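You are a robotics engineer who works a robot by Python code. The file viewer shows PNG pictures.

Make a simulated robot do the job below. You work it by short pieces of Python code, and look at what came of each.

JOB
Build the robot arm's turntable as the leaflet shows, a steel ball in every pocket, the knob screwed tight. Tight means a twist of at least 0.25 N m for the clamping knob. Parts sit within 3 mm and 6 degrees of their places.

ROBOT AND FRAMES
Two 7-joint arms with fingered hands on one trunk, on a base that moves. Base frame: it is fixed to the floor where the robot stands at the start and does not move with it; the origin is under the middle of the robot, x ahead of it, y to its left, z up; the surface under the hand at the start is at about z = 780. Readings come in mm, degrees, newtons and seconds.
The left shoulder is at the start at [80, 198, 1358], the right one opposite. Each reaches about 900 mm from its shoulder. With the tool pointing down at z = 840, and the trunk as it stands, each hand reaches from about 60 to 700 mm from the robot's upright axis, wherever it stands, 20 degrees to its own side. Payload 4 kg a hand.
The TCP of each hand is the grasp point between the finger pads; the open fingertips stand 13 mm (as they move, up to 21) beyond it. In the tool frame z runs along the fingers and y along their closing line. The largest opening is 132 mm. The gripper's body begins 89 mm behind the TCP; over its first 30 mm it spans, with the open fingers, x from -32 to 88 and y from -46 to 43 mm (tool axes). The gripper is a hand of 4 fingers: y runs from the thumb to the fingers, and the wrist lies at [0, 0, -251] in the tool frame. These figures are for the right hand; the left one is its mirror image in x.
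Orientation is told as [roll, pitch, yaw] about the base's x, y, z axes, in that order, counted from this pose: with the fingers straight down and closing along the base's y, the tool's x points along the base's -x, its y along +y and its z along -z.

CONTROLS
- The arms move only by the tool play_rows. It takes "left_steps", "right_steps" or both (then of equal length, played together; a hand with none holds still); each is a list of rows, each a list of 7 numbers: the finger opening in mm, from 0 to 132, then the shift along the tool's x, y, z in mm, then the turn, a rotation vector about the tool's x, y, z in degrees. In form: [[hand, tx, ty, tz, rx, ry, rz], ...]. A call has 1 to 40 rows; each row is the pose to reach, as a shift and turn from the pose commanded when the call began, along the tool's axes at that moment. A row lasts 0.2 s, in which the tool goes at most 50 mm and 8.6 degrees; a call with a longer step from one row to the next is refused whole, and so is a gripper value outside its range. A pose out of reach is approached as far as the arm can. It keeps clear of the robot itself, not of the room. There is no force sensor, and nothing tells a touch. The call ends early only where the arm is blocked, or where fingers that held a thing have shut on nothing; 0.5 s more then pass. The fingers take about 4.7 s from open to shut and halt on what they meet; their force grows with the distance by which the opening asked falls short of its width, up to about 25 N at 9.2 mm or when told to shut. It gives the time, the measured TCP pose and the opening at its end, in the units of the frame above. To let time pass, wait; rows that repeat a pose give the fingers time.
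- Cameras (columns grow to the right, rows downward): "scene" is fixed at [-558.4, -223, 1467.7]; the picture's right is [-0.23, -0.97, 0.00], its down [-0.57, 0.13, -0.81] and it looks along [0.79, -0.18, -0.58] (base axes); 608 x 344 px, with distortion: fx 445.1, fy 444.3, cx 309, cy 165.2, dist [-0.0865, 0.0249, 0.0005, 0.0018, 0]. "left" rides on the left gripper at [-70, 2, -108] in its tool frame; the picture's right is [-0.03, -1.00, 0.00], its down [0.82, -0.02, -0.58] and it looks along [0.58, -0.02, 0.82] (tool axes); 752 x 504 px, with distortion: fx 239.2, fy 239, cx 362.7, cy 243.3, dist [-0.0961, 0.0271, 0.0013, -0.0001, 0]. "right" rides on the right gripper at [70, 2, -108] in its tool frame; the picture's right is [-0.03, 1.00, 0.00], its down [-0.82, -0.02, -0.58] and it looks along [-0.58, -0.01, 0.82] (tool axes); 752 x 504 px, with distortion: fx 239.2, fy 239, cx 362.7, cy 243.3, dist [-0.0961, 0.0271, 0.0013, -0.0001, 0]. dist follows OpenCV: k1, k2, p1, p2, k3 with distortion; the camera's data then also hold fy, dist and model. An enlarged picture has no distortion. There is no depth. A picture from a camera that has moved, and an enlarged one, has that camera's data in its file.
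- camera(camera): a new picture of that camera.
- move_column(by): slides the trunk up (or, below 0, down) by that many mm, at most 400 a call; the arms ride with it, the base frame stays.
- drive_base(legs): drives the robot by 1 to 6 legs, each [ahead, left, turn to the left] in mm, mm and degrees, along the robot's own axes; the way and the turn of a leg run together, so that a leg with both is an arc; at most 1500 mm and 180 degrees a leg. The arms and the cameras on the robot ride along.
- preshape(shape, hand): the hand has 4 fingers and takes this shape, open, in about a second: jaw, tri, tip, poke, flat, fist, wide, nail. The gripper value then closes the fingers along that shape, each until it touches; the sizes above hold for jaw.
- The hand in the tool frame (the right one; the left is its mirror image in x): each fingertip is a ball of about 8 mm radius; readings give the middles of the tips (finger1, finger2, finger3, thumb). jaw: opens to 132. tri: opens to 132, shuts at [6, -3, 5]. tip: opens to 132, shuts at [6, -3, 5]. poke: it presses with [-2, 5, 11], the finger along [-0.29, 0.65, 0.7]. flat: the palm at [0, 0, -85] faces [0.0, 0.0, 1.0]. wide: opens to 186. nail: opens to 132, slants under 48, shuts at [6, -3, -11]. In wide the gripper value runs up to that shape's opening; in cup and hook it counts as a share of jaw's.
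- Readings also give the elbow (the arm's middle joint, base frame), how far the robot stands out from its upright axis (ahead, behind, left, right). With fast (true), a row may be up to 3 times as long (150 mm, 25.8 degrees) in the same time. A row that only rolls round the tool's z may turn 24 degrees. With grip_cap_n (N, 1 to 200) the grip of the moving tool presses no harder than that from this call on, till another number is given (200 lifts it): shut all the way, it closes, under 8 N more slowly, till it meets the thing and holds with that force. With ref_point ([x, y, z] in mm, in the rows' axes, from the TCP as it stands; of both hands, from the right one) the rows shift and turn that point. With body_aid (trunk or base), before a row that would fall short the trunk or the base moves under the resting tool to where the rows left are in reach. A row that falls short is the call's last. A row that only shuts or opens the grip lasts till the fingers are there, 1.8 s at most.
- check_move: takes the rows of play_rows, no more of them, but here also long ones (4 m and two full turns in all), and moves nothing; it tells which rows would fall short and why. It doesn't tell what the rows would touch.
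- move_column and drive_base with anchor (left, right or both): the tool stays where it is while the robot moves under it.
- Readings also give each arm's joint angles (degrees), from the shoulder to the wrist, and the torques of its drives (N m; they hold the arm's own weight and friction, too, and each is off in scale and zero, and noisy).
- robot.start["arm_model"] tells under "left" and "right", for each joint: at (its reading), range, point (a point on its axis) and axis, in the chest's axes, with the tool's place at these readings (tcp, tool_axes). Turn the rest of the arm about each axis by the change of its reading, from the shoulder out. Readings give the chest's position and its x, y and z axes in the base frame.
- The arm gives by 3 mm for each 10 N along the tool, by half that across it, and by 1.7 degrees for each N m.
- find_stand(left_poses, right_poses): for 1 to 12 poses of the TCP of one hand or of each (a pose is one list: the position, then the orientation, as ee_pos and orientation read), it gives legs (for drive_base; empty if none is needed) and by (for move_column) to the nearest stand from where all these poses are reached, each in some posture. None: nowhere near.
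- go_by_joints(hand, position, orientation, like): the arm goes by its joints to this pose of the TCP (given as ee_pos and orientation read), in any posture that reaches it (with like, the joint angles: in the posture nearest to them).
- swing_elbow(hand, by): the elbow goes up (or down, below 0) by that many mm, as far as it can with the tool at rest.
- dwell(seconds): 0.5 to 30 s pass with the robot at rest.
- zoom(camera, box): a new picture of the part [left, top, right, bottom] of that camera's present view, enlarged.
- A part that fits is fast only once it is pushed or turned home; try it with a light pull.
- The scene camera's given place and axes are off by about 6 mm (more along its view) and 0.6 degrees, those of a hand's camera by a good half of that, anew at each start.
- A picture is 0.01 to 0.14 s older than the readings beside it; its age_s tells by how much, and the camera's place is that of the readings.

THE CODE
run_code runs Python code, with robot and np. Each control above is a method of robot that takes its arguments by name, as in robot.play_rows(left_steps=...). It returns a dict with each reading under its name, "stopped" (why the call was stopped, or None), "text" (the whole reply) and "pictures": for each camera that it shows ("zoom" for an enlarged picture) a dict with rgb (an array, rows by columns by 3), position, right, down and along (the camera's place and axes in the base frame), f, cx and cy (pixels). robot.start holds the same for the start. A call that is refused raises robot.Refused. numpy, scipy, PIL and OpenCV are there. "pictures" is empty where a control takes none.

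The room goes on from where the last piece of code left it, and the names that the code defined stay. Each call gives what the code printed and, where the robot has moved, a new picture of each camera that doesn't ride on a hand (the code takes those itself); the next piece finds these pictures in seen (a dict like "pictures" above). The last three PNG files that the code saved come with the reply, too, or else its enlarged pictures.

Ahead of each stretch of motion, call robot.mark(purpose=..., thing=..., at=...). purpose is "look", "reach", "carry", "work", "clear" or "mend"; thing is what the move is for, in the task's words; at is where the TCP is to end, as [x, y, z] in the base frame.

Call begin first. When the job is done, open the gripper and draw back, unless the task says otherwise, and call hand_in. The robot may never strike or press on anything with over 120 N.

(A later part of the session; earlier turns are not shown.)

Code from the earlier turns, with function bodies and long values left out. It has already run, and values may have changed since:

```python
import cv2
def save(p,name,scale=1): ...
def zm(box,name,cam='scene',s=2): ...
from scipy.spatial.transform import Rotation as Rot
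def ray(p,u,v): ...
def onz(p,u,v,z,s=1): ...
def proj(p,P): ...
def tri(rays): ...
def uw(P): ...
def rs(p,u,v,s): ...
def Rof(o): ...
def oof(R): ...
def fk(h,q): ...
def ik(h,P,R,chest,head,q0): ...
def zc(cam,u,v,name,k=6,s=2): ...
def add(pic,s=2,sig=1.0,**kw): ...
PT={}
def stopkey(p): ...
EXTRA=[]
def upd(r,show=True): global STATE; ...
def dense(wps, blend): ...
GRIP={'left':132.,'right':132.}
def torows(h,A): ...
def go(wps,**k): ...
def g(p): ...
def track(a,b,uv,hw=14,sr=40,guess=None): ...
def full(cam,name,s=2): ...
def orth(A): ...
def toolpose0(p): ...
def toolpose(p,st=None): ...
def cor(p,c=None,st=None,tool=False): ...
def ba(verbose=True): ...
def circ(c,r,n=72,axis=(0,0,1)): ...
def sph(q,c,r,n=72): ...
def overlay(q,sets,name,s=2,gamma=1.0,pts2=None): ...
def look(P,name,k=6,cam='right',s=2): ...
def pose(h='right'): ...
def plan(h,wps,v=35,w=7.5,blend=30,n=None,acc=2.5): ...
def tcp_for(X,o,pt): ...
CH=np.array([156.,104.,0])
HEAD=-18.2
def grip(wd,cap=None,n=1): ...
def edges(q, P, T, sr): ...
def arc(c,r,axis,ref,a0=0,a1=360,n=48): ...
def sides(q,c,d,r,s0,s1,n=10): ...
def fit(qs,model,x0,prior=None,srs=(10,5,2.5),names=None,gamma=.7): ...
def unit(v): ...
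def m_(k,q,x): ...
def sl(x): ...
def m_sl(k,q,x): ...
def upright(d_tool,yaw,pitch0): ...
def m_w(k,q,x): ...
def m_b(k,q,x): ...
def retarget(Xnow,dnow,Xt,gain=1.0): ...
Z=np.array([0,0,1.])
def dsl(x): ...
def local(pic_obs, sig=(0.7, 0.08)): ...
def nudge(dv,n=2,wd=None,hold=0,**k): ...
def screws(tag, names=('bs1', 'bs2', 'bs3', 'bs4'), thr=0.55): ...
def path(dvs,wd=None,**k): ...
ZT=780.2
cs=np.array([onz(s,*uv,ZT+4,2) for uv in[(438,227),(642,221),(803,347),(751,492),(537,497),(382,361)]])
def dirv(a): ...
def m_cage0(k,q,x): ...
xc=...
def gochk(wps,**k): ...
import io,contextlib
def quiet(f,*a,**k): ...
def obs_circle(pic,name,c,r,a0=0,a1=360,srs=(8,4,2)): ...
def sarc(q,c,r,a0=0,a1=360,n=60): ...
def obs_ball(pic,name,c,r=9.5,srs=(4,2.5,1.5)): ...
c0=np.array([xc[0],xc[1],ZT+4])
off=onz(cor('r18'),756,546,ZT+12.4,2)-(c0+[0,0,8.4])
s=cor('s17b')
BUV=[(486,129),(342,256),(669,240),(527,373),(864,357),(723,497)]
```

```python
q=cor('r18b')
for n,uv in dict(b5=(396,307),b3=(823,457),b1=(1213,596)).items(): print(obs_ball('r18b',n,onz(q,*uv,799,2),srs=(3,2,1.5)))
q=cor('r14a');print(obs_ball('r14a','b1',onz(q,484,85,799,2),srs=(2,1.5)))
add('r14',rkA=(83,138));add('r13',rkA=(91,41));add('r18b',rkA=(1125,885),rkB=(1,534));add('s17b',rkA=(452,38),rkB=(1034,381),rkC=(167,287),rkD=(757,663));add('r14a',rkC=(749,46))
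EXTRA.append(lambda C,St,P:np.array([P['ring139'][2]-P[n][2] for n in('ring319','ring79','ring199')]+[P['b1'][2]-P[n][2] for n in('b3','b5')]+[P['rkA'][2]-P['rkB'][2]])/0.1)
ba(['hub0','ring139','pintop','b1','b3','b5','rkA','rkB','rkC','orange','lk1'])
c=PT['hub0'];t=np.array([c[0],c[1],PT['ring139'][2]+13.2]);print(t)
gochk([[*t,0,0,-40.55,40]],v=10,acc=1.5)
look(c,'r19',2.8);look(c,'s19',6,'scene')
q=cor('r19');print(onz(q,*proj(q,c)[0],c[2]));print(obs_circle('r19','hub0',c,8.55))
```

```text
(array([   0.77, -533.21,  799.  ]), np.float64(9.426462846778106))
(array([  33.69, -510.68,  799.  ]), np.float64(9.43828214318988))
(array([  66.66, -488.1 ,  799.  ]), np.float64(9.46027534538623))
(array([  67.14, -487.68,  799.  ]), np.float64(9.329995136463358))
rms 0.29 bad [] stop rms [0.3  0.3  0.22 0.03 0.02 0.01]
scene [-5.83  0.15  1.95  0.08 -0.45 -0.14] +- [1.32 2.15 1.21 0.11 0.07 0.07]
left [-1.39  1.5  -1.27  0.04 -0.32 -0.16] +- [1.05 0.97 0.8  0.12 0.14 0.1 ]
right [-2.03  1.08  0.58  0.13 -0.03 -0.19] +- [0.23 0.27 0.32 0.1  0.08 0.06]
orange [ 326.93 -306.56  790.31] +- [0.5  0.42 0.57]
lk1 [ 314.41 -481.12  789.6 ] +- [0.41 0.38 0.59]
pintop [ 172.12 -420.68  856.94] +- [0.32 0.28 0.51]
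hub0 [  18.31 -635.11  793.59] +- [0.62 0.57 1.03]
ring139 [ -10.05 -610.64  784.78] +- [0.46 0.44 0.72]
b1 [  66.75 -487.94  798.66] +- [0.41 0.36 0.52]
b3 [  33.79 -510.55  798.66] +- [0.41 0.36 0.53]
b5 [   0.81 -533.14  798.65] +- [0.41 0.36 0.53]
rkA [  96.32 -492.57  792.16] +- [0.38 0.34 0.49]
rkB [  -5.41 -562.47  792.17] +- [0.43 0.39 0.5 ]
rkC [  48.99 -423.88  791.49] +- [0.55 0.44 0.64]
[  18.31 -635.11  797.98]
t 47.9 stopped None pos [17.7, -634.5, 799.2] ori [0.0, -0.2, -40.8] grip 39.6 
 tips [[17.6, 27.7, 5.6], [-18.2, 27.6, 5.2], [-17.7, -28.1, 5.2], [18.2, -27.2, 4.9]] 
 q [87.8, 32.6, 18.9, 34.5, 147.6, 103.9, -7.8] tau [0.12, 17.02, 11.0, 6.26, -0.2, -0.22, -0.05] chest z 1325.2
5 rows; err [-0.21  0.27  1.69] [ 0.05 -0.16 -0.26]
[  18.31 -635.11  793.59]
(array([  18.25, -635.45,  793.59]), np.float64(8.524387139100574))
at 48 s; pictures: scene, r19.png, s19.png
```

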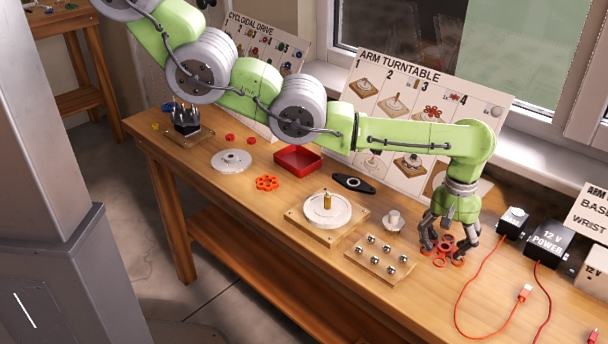

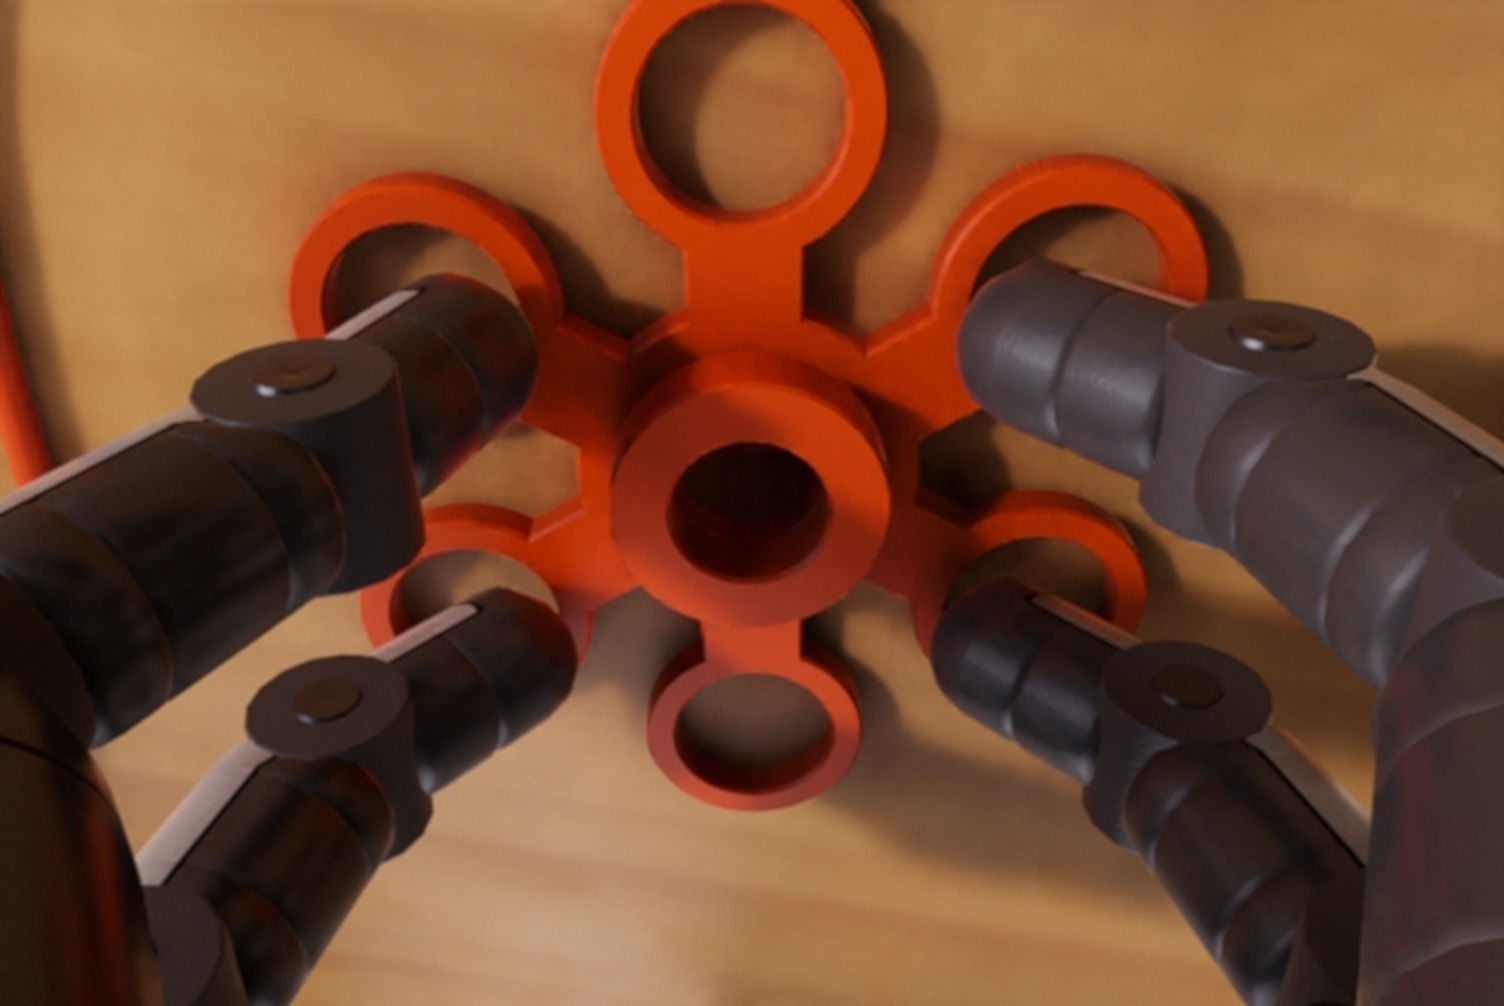

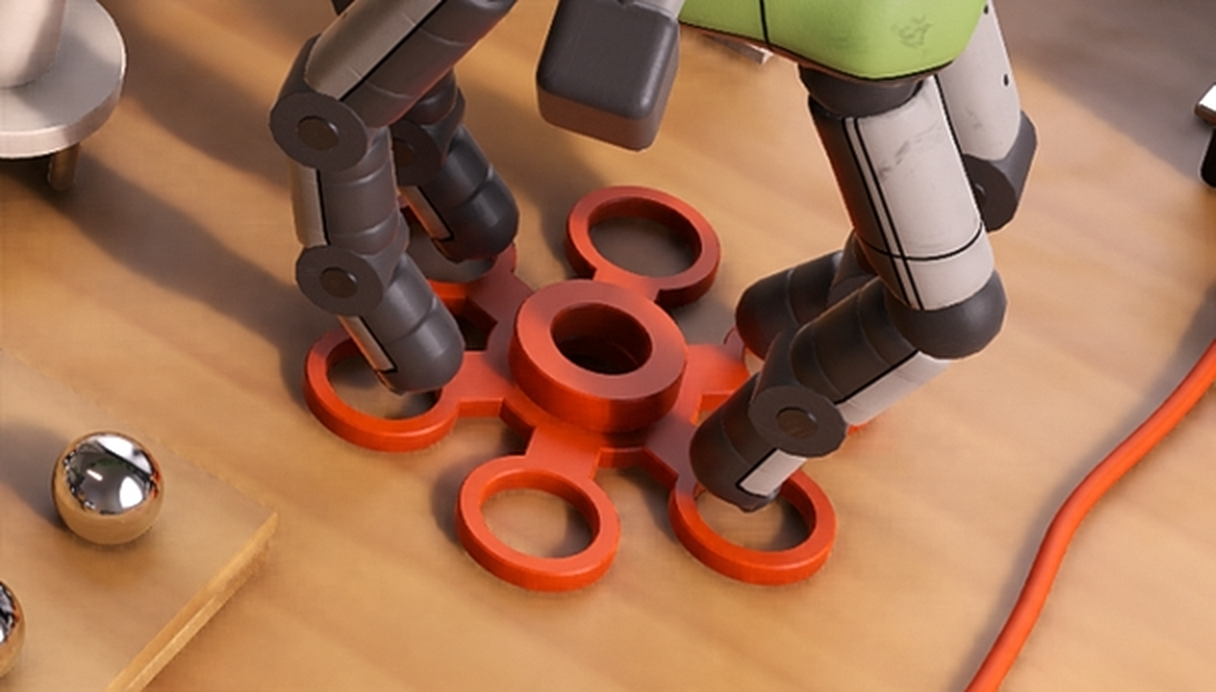

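```python
path([[0,0,0],[0,0,0],[0,0,-.4],[0,0,-1.2],[0,0,-2.2],[0,0,-2.2]],wd=[34,28,22,19,16,0],grip_cap_n=8)
look(c,'r20',2.8);look(c,'s20',6,'scene');
```

```text
t 50.6 stopped None pos [18.7, -634.8, 800.8] ori [-0.1, -0.3, -40.9] grip 14.2 
 tips [[17.7, 8.1, 2.1], [-18.3, 6.4, 2.1], [-17.9, -8.2, 1.6], [19.9, -10.1, 2.0]] 
 q [87.7, 32.6, 18.8, 34.6, 147.8, 103.6, -7.6] tau [0.07, 15.42, 9.67, 5.26, -0.34, -0.24, -0.03] chest z 1326.7
at 51 s; pictures: scene, r20.png, s20.png
```

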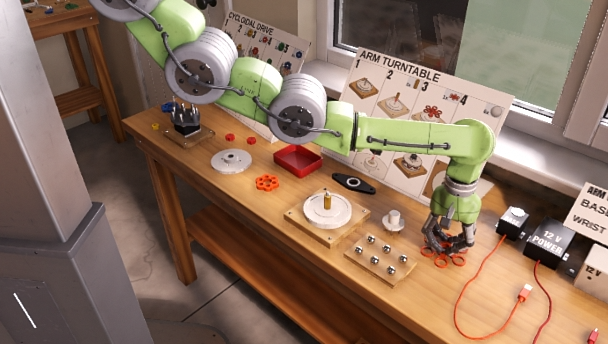

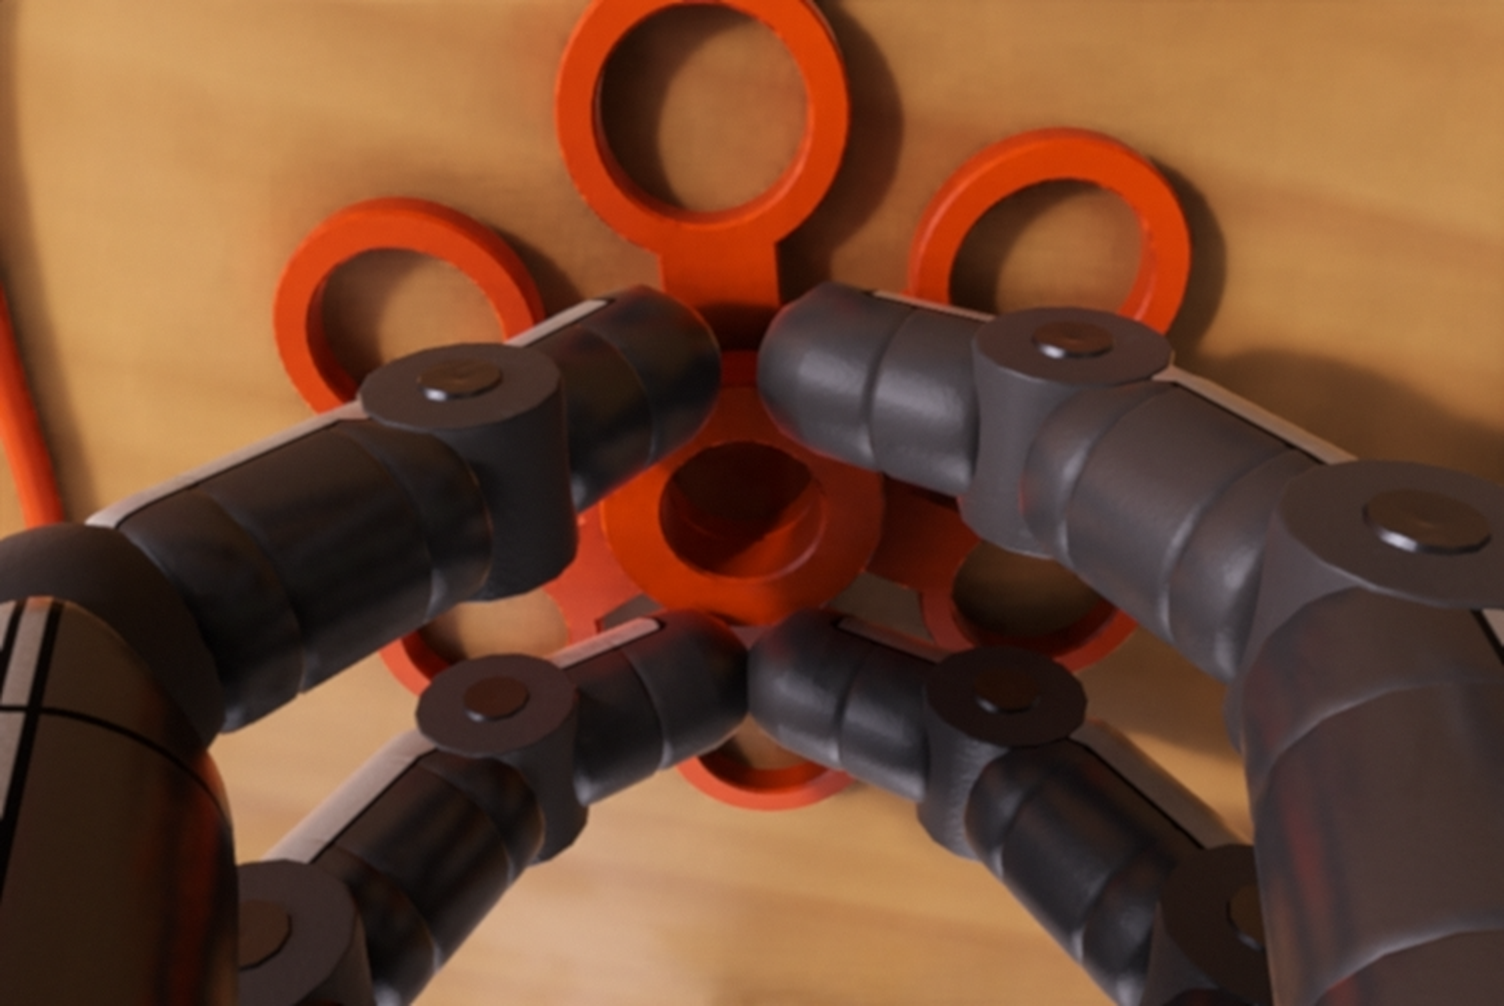

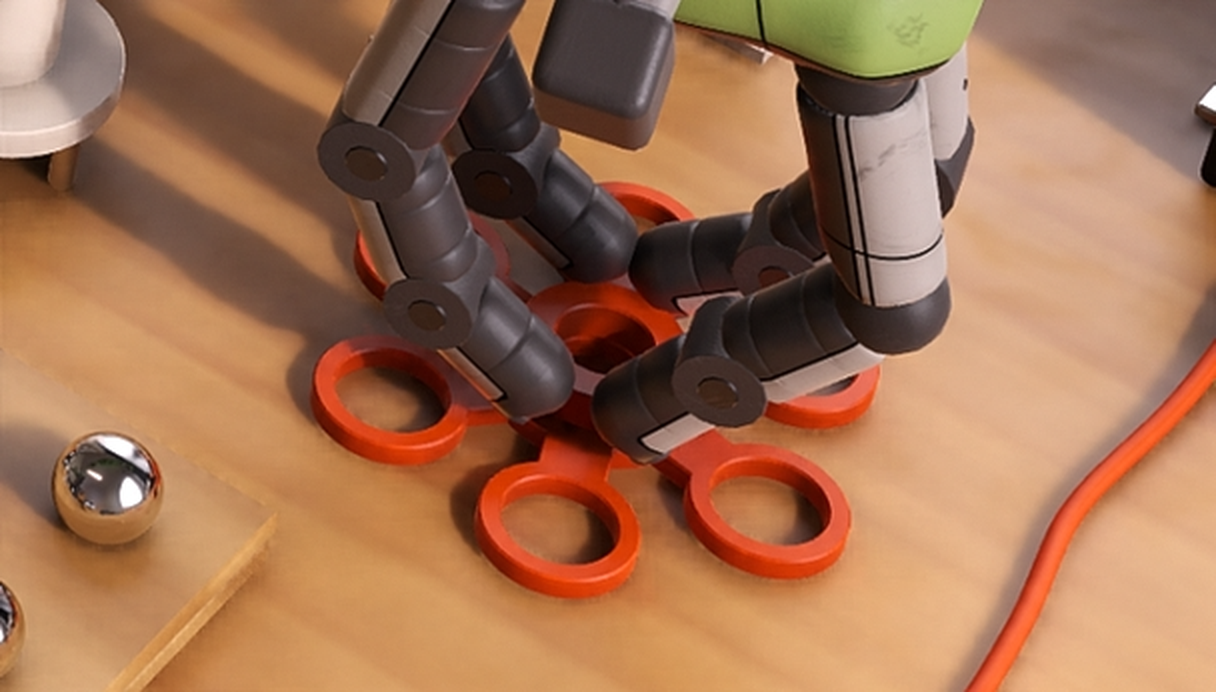

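```python
q=cor('r20');a=onz(q,702,107,784.8,2);h=onz(q,741,509,793.5,2);print(h,np.degrees(np.arctan2(*(h-a)[[1,0]])))
OC=[0,-9,float(np.degrees(np.arctan2(*(h-a)[[1,0]])))];t=tcp_for([h[0],h[1],803],OC,[18,0,5])
robot.mark(purpose='mend',thing='ball cage',at=(t-[0,0,11]).tolist())
P,R=pose();o=oof(R);P=P-[0,0,3.3]
A=[[*(P+[0,0,2+3.3]),*o,14],[*(P+[0,0,5+3.3]),*o,20],[*(P+[0,0,8+3.3]),*o,26]]
for f,wd in zip((.2,.5,.8,1),(31,36,40,40)): A.append([*((P+[0,0,8])*(1-f)+f*t+[0,0,3.3]),*(o*(1-f)+f*np.array(OC)),wd])
upd(robot.play_rows(right_steps=torows('right',A)));GRIP['right']=40
look(c,'r21',2.6);look(c,'s21',6,'scene')
def cagepose(x): return x[:3],Rot.from_rotvec(np.radians([x[3],x[4],0])).as_matrix()@Rot.from_euler('z',x[5],degrees=True).as_matrix()
def visible(q,m):
    # drop points next to dark (finger) pixels
    out=[];im=q['rgb'].astype(float);bad=((im[...,0]<1.45*im[...,2]+8)&(im.sum(2)<400)).astype(np.uint8);bad=cv2.dilate(cv2.erode(bad,np.ones((5,5))),np.ones((13,13)))
    return bad
def m_cage(k,q,x):
    c,R=cagepose(x);n=R[:,2];v=q['position']-c;out=[arc(c,8.55,n,v)]
    for i in range(6):
        e=R@dirv(60*i);out+=[arc(c-8.5*n+38.05*e,10.15,n,v,-80,80,14),arc(c-8.5*n+38.05*e,13.66,n,v,100,260,14)]
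    return out
xc=fit([cor('r21'),cor('s21')],m_cage,[*h,0,0,OC[2]],prior=[3,3,1,.1,.1,5],srs=(8,4,2),names=['r21.png','s21.png']);P,R=pose();print(P+R@[18,0,5],oof(R))
```

```text
[  17.72 -635.67  793.5 ] -36.53746895115993
t 52.5 stopped None pos [31.5, -647.0, 812.4] ori [0.4, -8.8, -36.7] grip 40.1 
 tips [[17.5, 27.7, 5.1], [-17.7, 27.7, 4.8], [-18.2, -28.5, 4.3], [19.3, -28.0, 5.3]] 
 q [89.9, 30.5, 20.7, 37.4, 155.9, 104.0, -14.5] tau [0.27, 17.26, 10.97, 5.77, -0.02, -0.22, -0.07] chest z 1326.7
fit [  18.29 -635.93  793.      0.06   -0.06  -36.2 ] median px 0.25 n 387
[  18.35 -636.68  804.4 ] [  0.35  -8.85 -36.63]
at 52 s; pictures: scene, r21.png, s21.png
```

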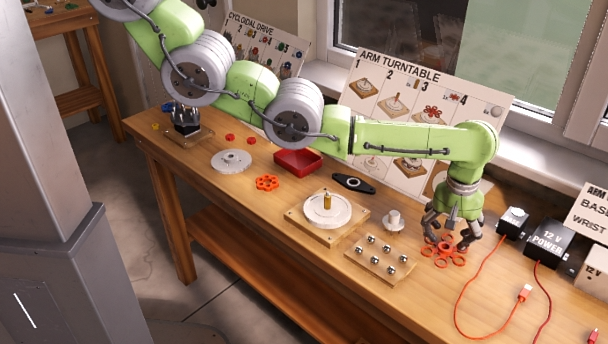

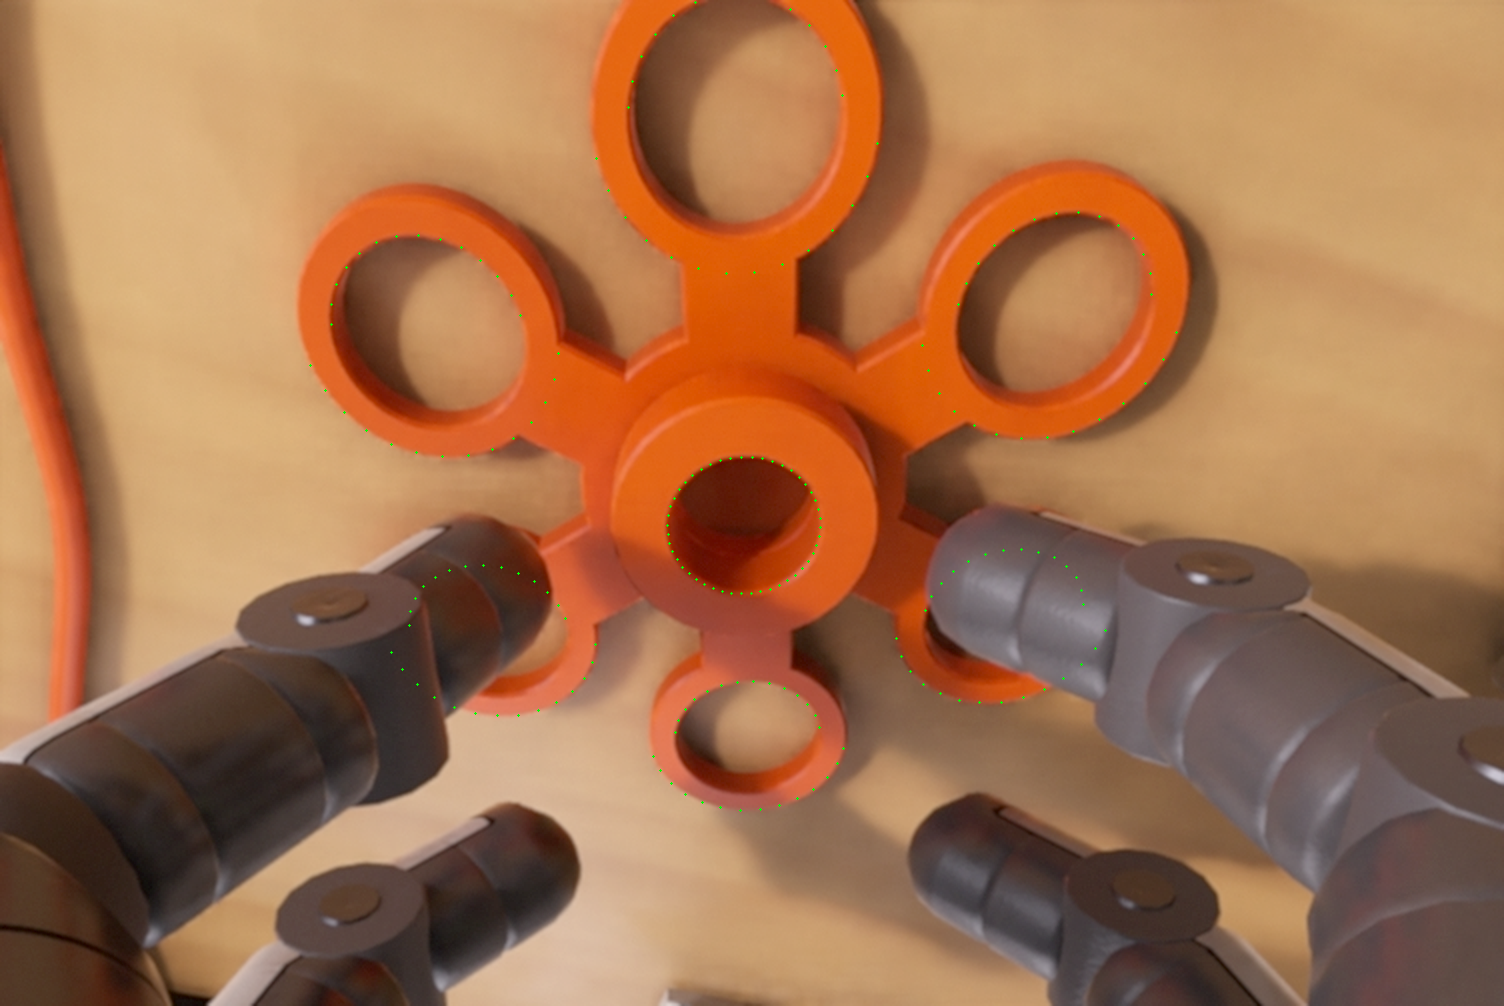

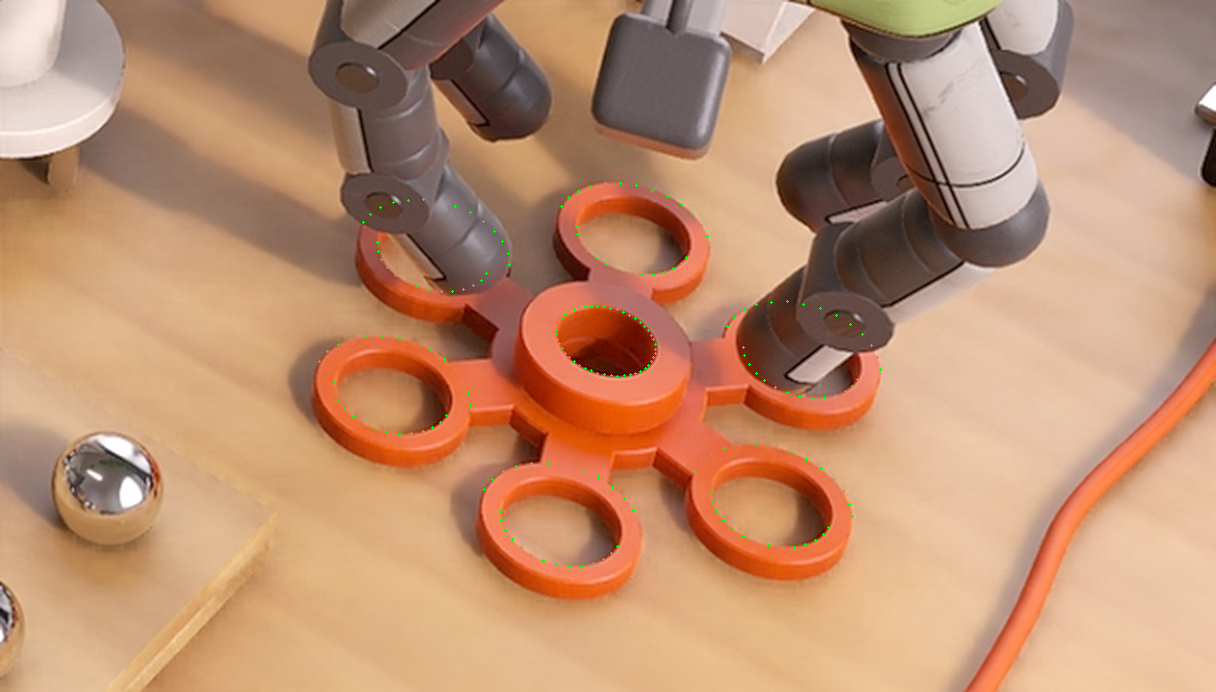

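```python
OC=[0,-9,-36.2];t=tcp_for([xc[0],xc[1],790.3],OC,[18.2,0,5])
gochk([[*t,*OC,37]],v=6,acc=1.2)
grip(0,6)
P,R=pose();print(P+R@[18,0,5])
look(c,'r22',2.4);look(c,'s22',6,'scene');
```

```text
t 53.5 stopped None pos [30.6, -646.3, 796.5] ori [-0.1, -8.9, -36.1] grip 37.3 
 tips [[17.1, 25.7, 4.9], [-18.6, 26.8, 5.0], [-17.9, -26.2, 4.6], [19.0, -26.2, 5.8]] 
 q [90.0, 31.3, 18.4, 36.6, 157.5, 100.6, -13.9] tau [-0.46, 16.23, 10.2, 5.36, -0.08, -0.21, -0.04] chest z 1326.7
4 rows; err [-1.37 -0.32 -0.83] [-0.06  0.07  0.14]
t 56.0 stopped None pos [30.3, -646.1, 797.9] ori [-0.1, -8.9, -36.1] grip 18.6 
 tips [[18.8, 23.2, 4.8], [-18.3, 3.7, 5.0], [-18.4, -8.2, 5.0], [19.1, -21.1, 5.3]] 
 q [89.9, 31.2, 18.5, 36.7, 157.5, 100.6, -13.8] tau [-0.75, 15.81, 10.17, 5.2, -0.1, -0.09, -0.06] chest z 1326.7
[  17.66 -636.78  790.27]
at 56 s; pictures: scene, r22.png, s22.png
```

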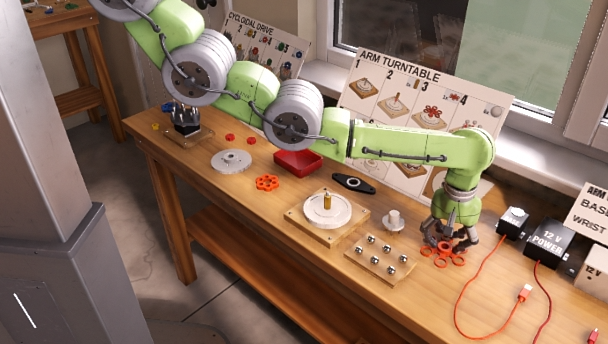

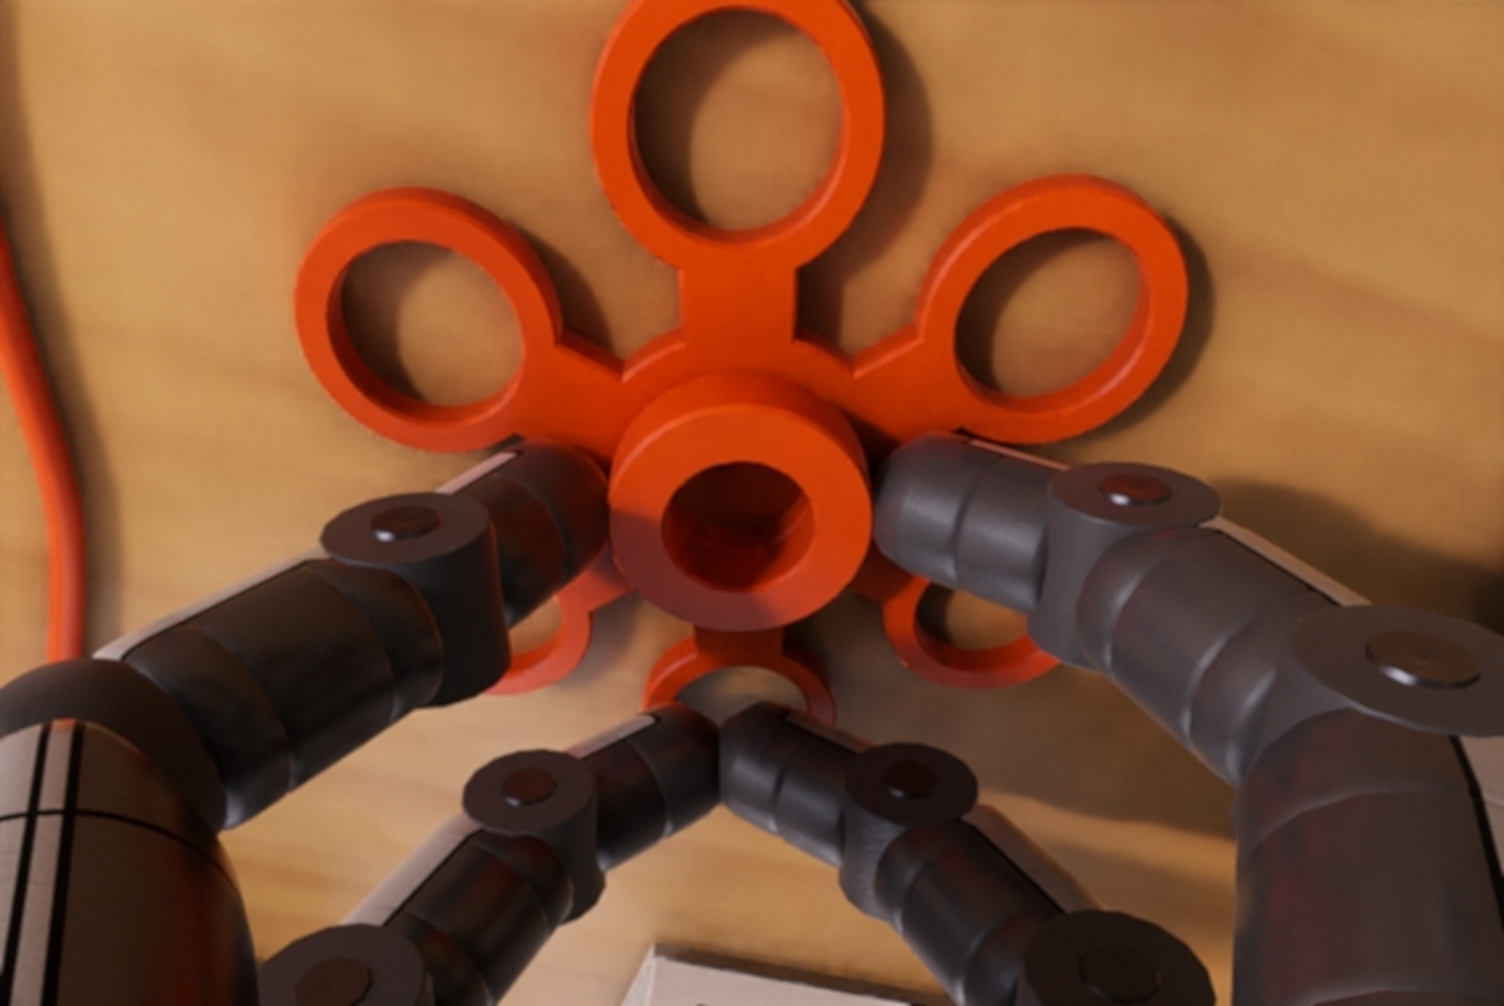

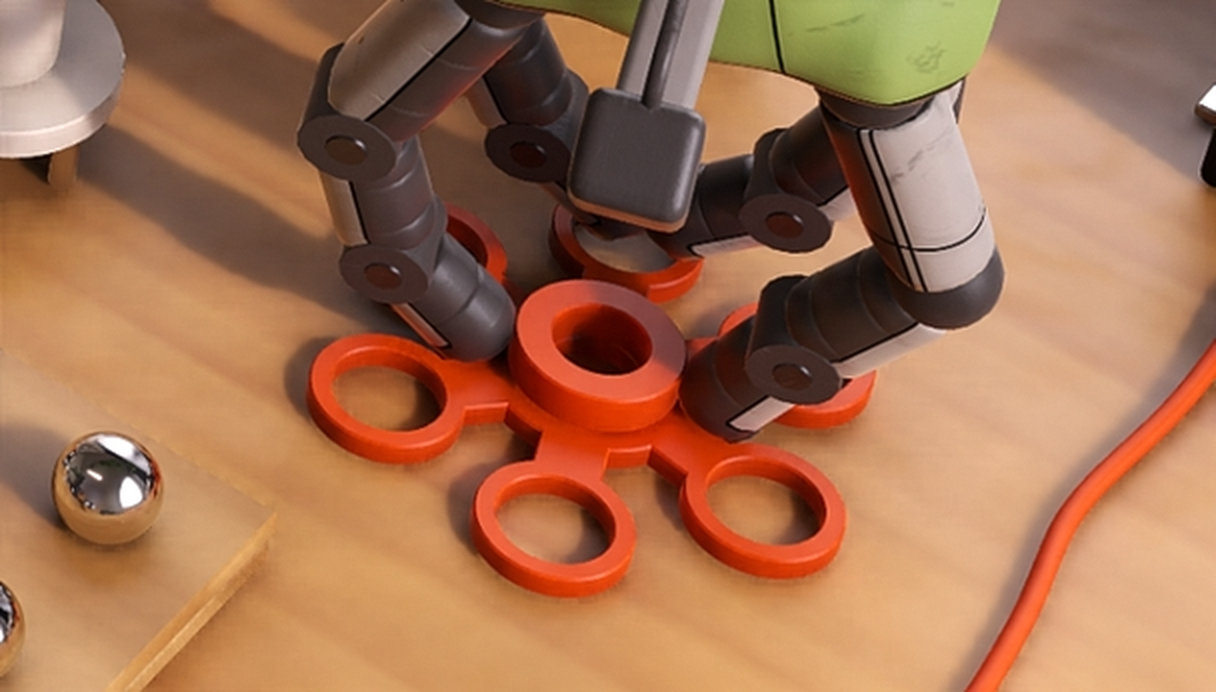

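```python
robot.mark(purpose='carry',thing='ball cage',at=[187,-428,830])
path([[0,0,2],[0,0,6],[0,0,13],[0,0,22],[0,0,30]])
zc('right',368,180,'r23',2.4);P,R=pose();look(P,'s23',6,'scene')
h=P+R@[18.5,1,2.2]
def m_cage(k,q,x):
    c,R=cagepose(x);n=R[:,2];v=q['position']-c;out=[arc(c,8.55,n,v)]
    for i in (2,3,4):
        e=R@dirv(60*i);out+=[arc(c-8.5*n+38.05*e,10.15,n,q['position']-c-38*e,-80,80,20),arc(c-8.5*n+38.05*e,13.66,n,q['position']-c-38*e,100,260,20)]
    return out
xc=fit([cor('r23'),cor('s23')],m_cage,[*h,0,0,OC[2]],srs=(10,5,2),names=['r23.png','s23.png'])
```

```text
t 57.4 stopped None pos [31.7, -644.6, 826.4] ori [-0.1, -9.0, -36.1] grip 18.0 
 tips [[18.5, 21.8, 4.7], [-18.3, 3.7, 5.0], [-18.4, -8.2, 5.0], [19.1, -21.1, 5.3]] 
 q [90.0, 27.9, 23.9, 39.8, 154.2, 107.7, -16.4] tau [-0.33, 17.76, 11.09, 6.16, -0.08, -0.1, -0.04] chest z 1326.6
fit [  18.97 -634.75  820.41   -0.86   -0.07  -37.02] median px 0.31 n 326
at 57 s; pictures: scene, r23.png, s23.png
```

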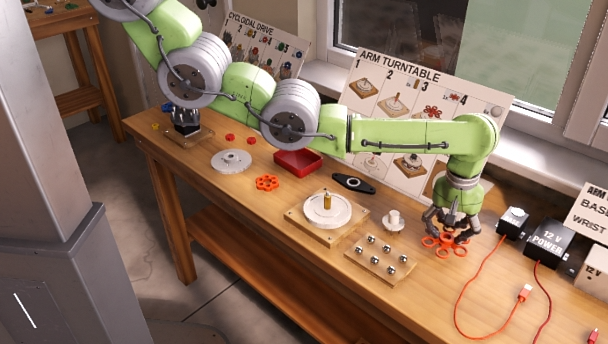

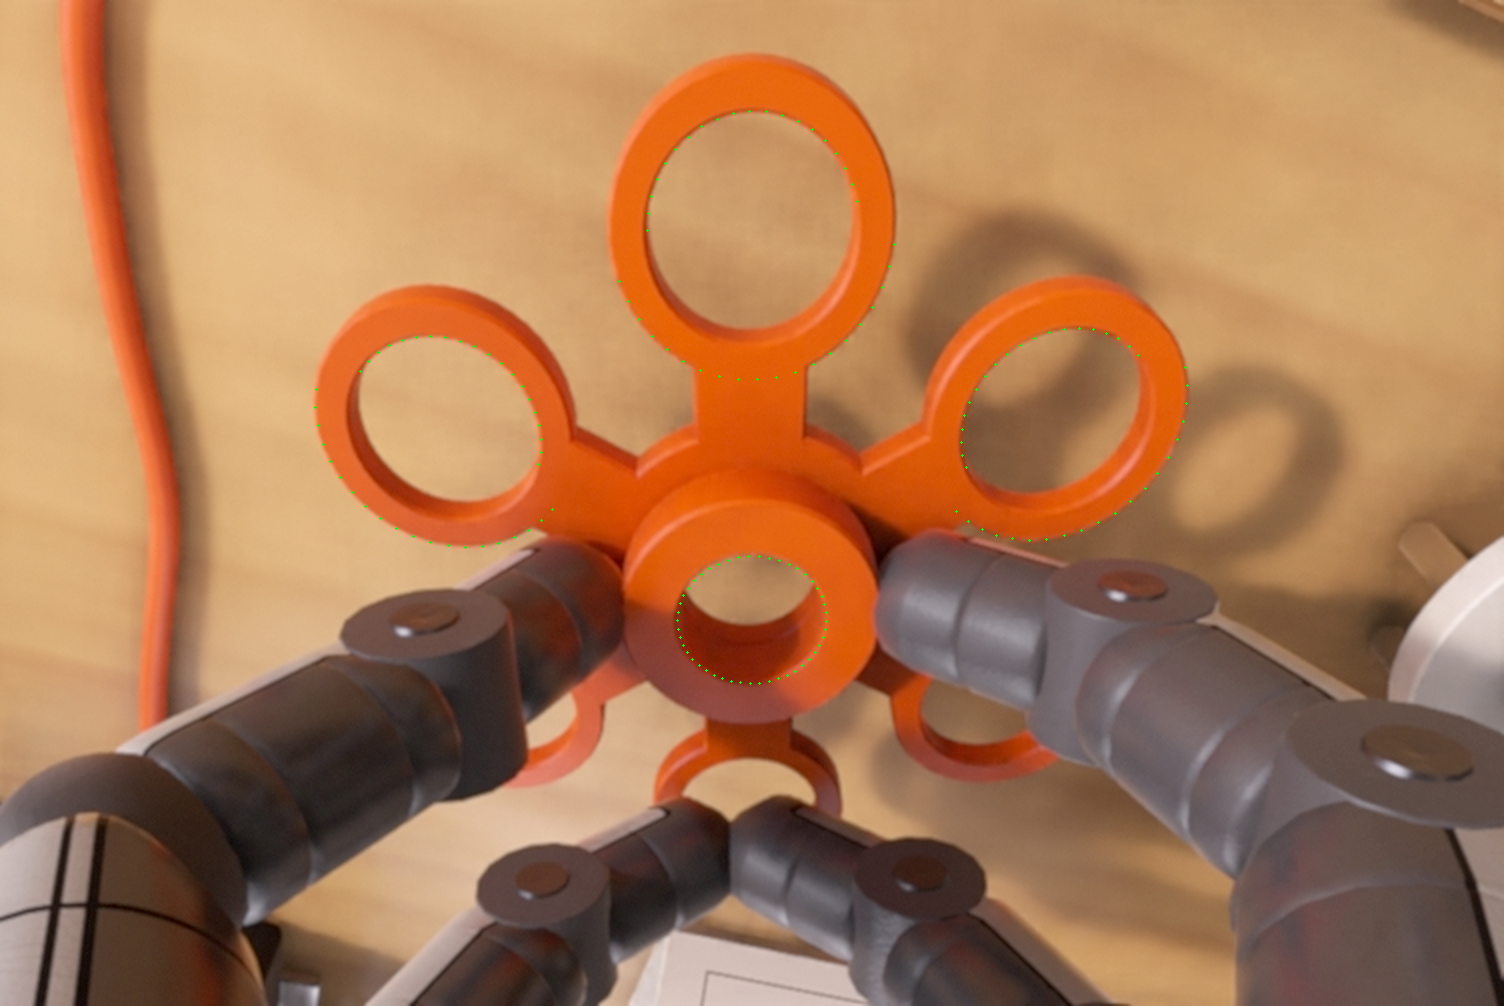

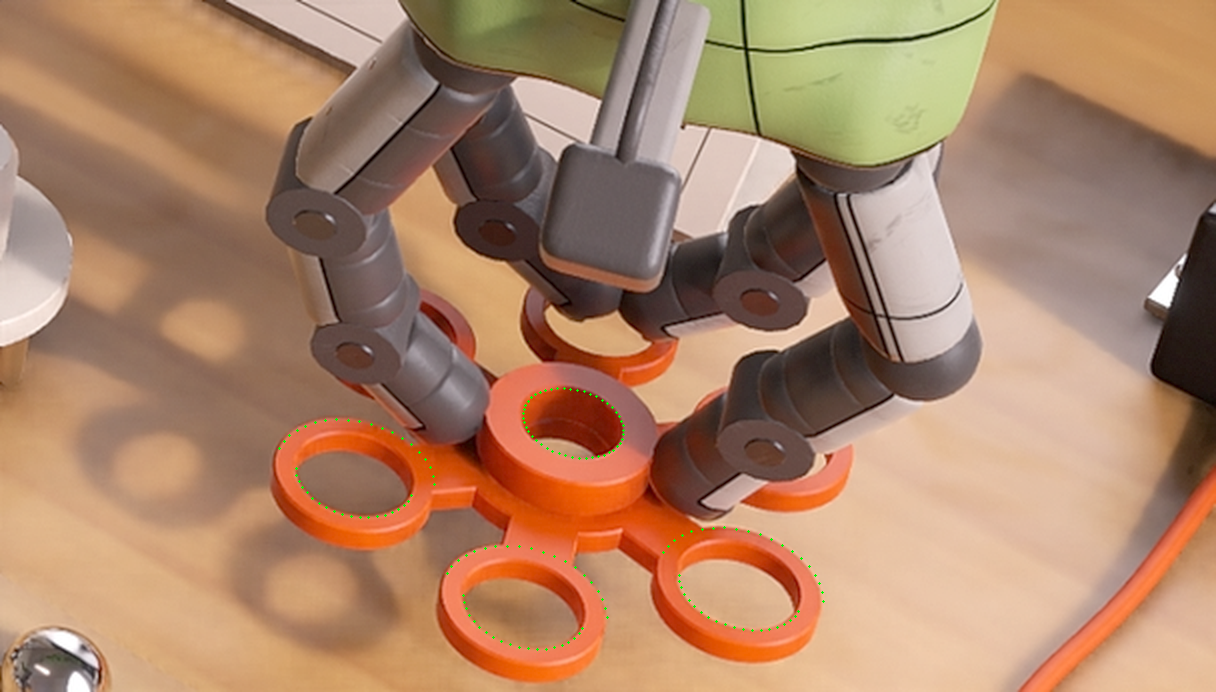

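```python
PIN=PT['pintop'].copy()
def carry_pose(cn,Rn,ct,Rt):
    P,R=pose();Rd=Rt@Rn.T;return np.array(ct)+Rd@(P-cn),oof(Rd@R)
def Rz(a): return Rot.from_euler('z',a,degrees=True).as_matrix()
cn,Rn=cagepose(xc);P,R=pose();cage_t=(R.T@(cn-P),R.T@Rn)
t,o=carry_pose(cn,Rn,PIN+[0,0,13+4],Rz(-25.6));print(t,o)
print(ik('right',t+[0,0,15],Rof(o),CH+[0,0,1326],HEAD,np.array([75,-30,70,60,120,140,-20.]))[0])
gochk([[P[0]+5,P[1]+7,885,*OC,0],[t[0]-4,t[1]-5,t[2]+14,*o,0],[*t,*o,0]],v=30,blend=[35,25],acc=3)
def cagefit(tag,draw=True):
    zc('right',368,180,'r'+tag,2.4);screws('r'+tag);P,R=pose();look(PIN,'s'+tag,6,'scene')
    h=P+R@cage_t[0];Rn=R@cage_t[1]
    x=fit([cor('r'+tag),cor('s'+tag)],m_cage,[*h,0,0,np.degrees(np.arctan2(Rn[1,0],Rn[0,0]))],srs=(8,4,2),names=['r%s.png'%tag,'s%s.png'%tag] if draw else None)
    c,Rn=cagepose(x);print('top',c-PIN,'bottom',c-12.9*Rn[:,2]-PIN);return x
xc=cagefit('24')
```

```text
[ 186.22 -428.2   879.68] [  0.56  -8.38 -24.77]
[ 74.89 -40.13  71.37  78.59 136.74 136.66 -27.26]
t 61.3 stopped None pos [185.1, -427.9, 879.4] ori [0.4, -8.5, -24.8] grip 16.5 
 tips [[18.5, 21.8, 4.7], [-18.1, 4.5, 6.2], [-17.6, -8.1, 5.9], [19.1, -21.1, 5.3]] 
 q [75.3, -34.2, 58.9, 86.1, 136.2, 137.8, -28.2] tau [0.05, 5.62, 9.15, 5.93, -0.08, -0.08, -0.07] chest z 1330.0
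14 rows; err [-1.59 -0.29 -0.05] [-0.14 -0.13 -0.07]
bs1 0.77 70 [0.16 0.12]
bs3 0.96 70 [ 0.23 -0.33]
bs4 0.93 70 [0.36 0.01]
stop [-0.44  0.25 -0.09 -0.1  -0.09 -0.1 ] res [-0.25  0.73  0.44 -0.05 -0.38 -0.54]
fit [ 170.04 -420.76  873.85    0.34   -0.09  -25.55] median px 0.42 n 327
top [-2.08 -0.08 16.91] bottom [-2.06 -0.    4.01]
at 61 s; pictures: scene, r24.png, s24.png
```

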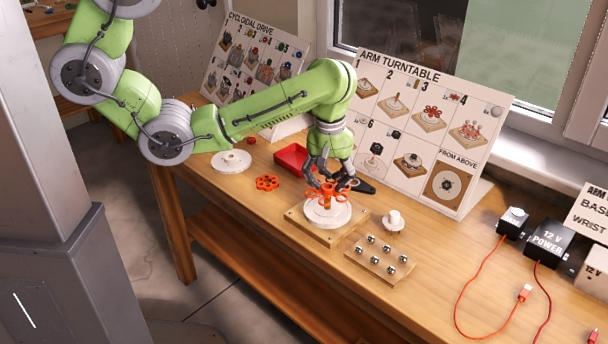

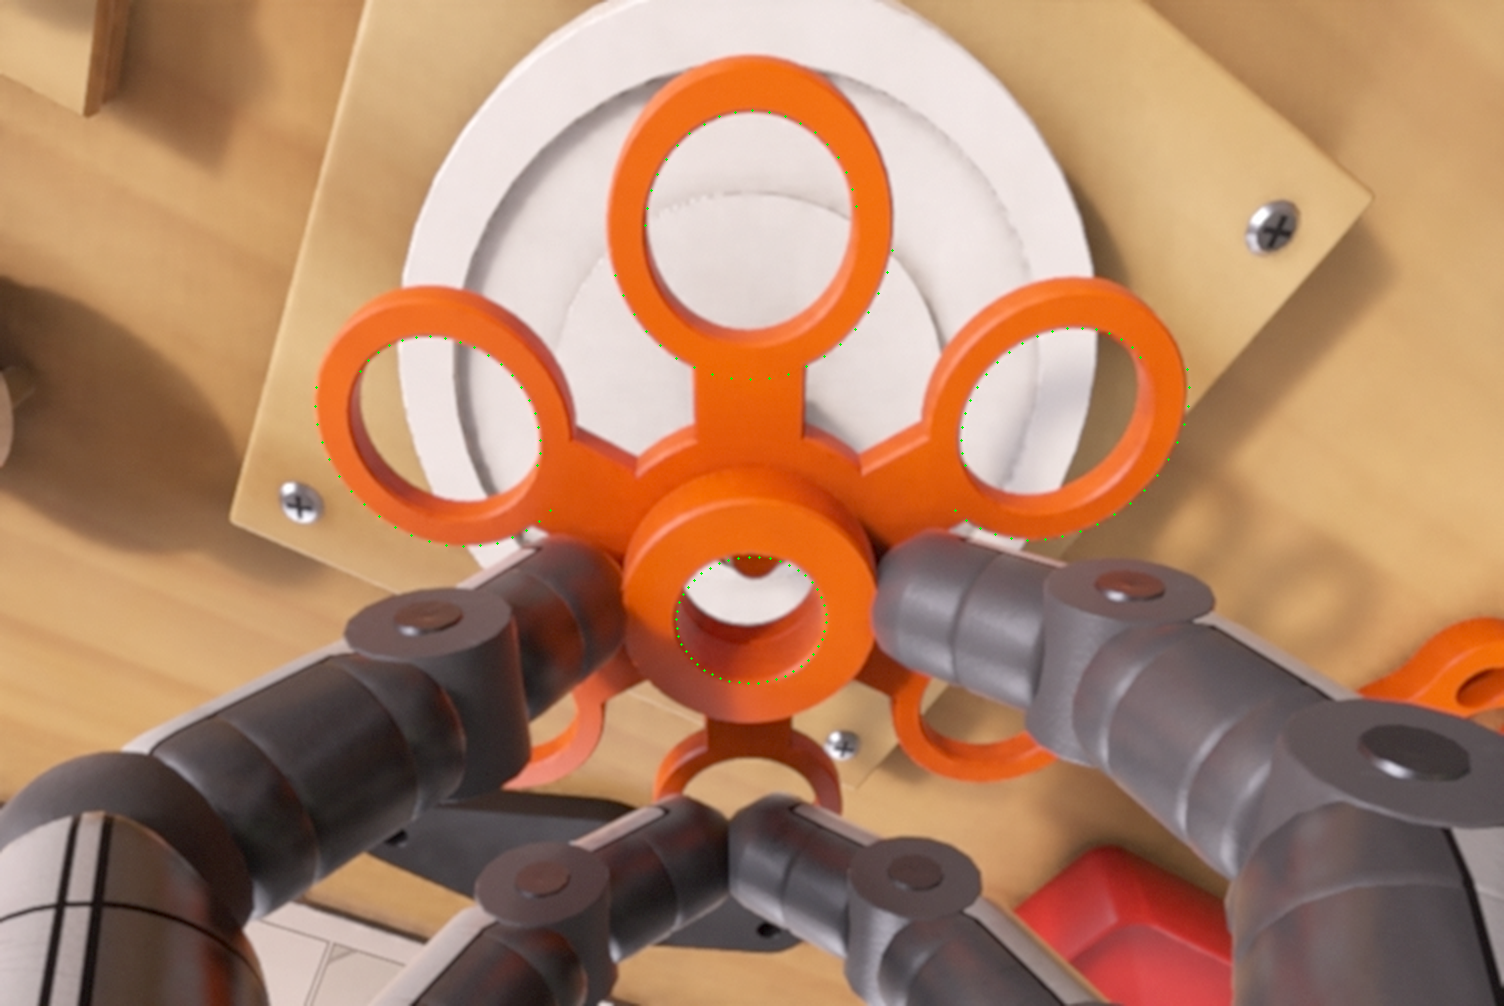

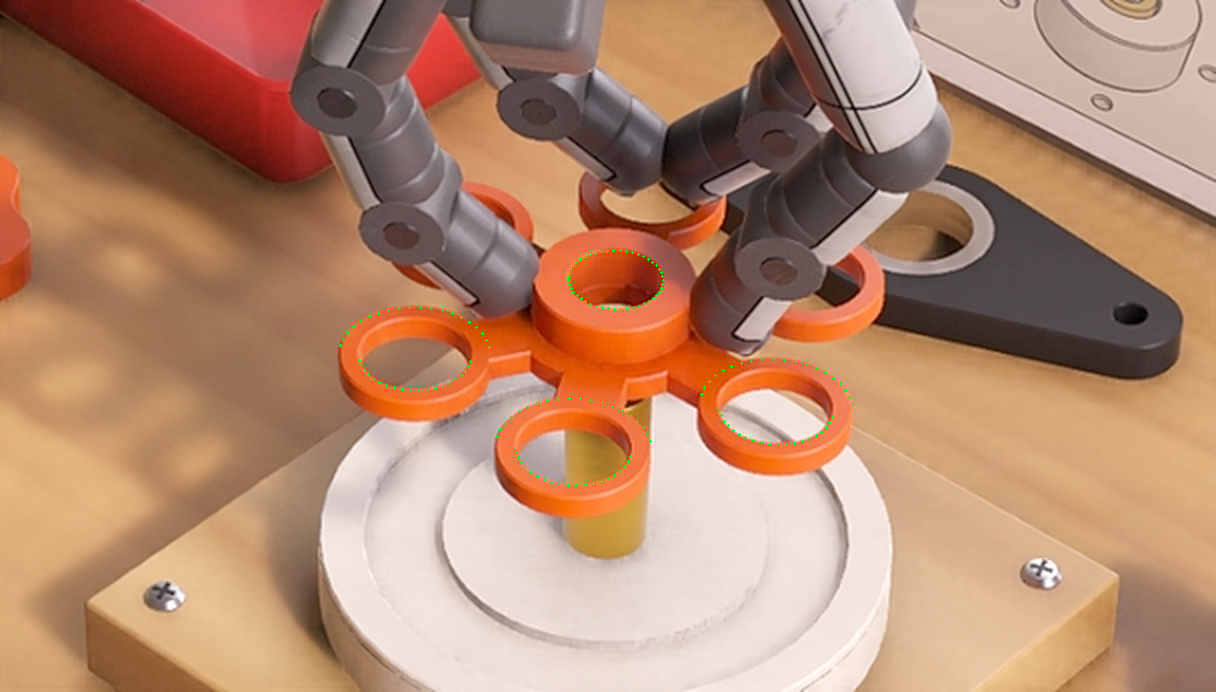

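```python
path([[1,0,-2],[1.5,0,-6],[1.6,0,-9.5],[1.6,0,-11]])
xc=cagefit('25');zc('right',368,200,'r25z',6);
```

```text
t 62.4 stopped None pos [187.6, -428.9, 868.3] ori [0.4, -8.5, -24.8] grip 16.5 
 tips [[18.5, 21.8, 4.7], [-18.1, 4.5, 6.2], [-17.6, -8.1, 5.9], [19.1, -21.1, 5.3]] 
 q [74.7, -33.2, 56.4, 86.2, 137.9, 135.3, -26.0] tau [-0.71, 5.58, 9.02, 6.35, -0.01, -0.19, 0.0] chest z 1330.0
bs4 0.93 70 [ 0.18 -0.61]
stop [-0.22  0.56  0.09  0.01  0.    0.  ] res [ 0.03 -0.02]
fit [ 173.7  -421.44  862.2     0.51    0.12  -25.49] median px 0.28 n 326
top [ 1.59 -0.76  5.26] bottom [ 1.56 -0.64 -7.64]
at 62 s; pictures: scene, r25.png, s25.png, r25z.png
```

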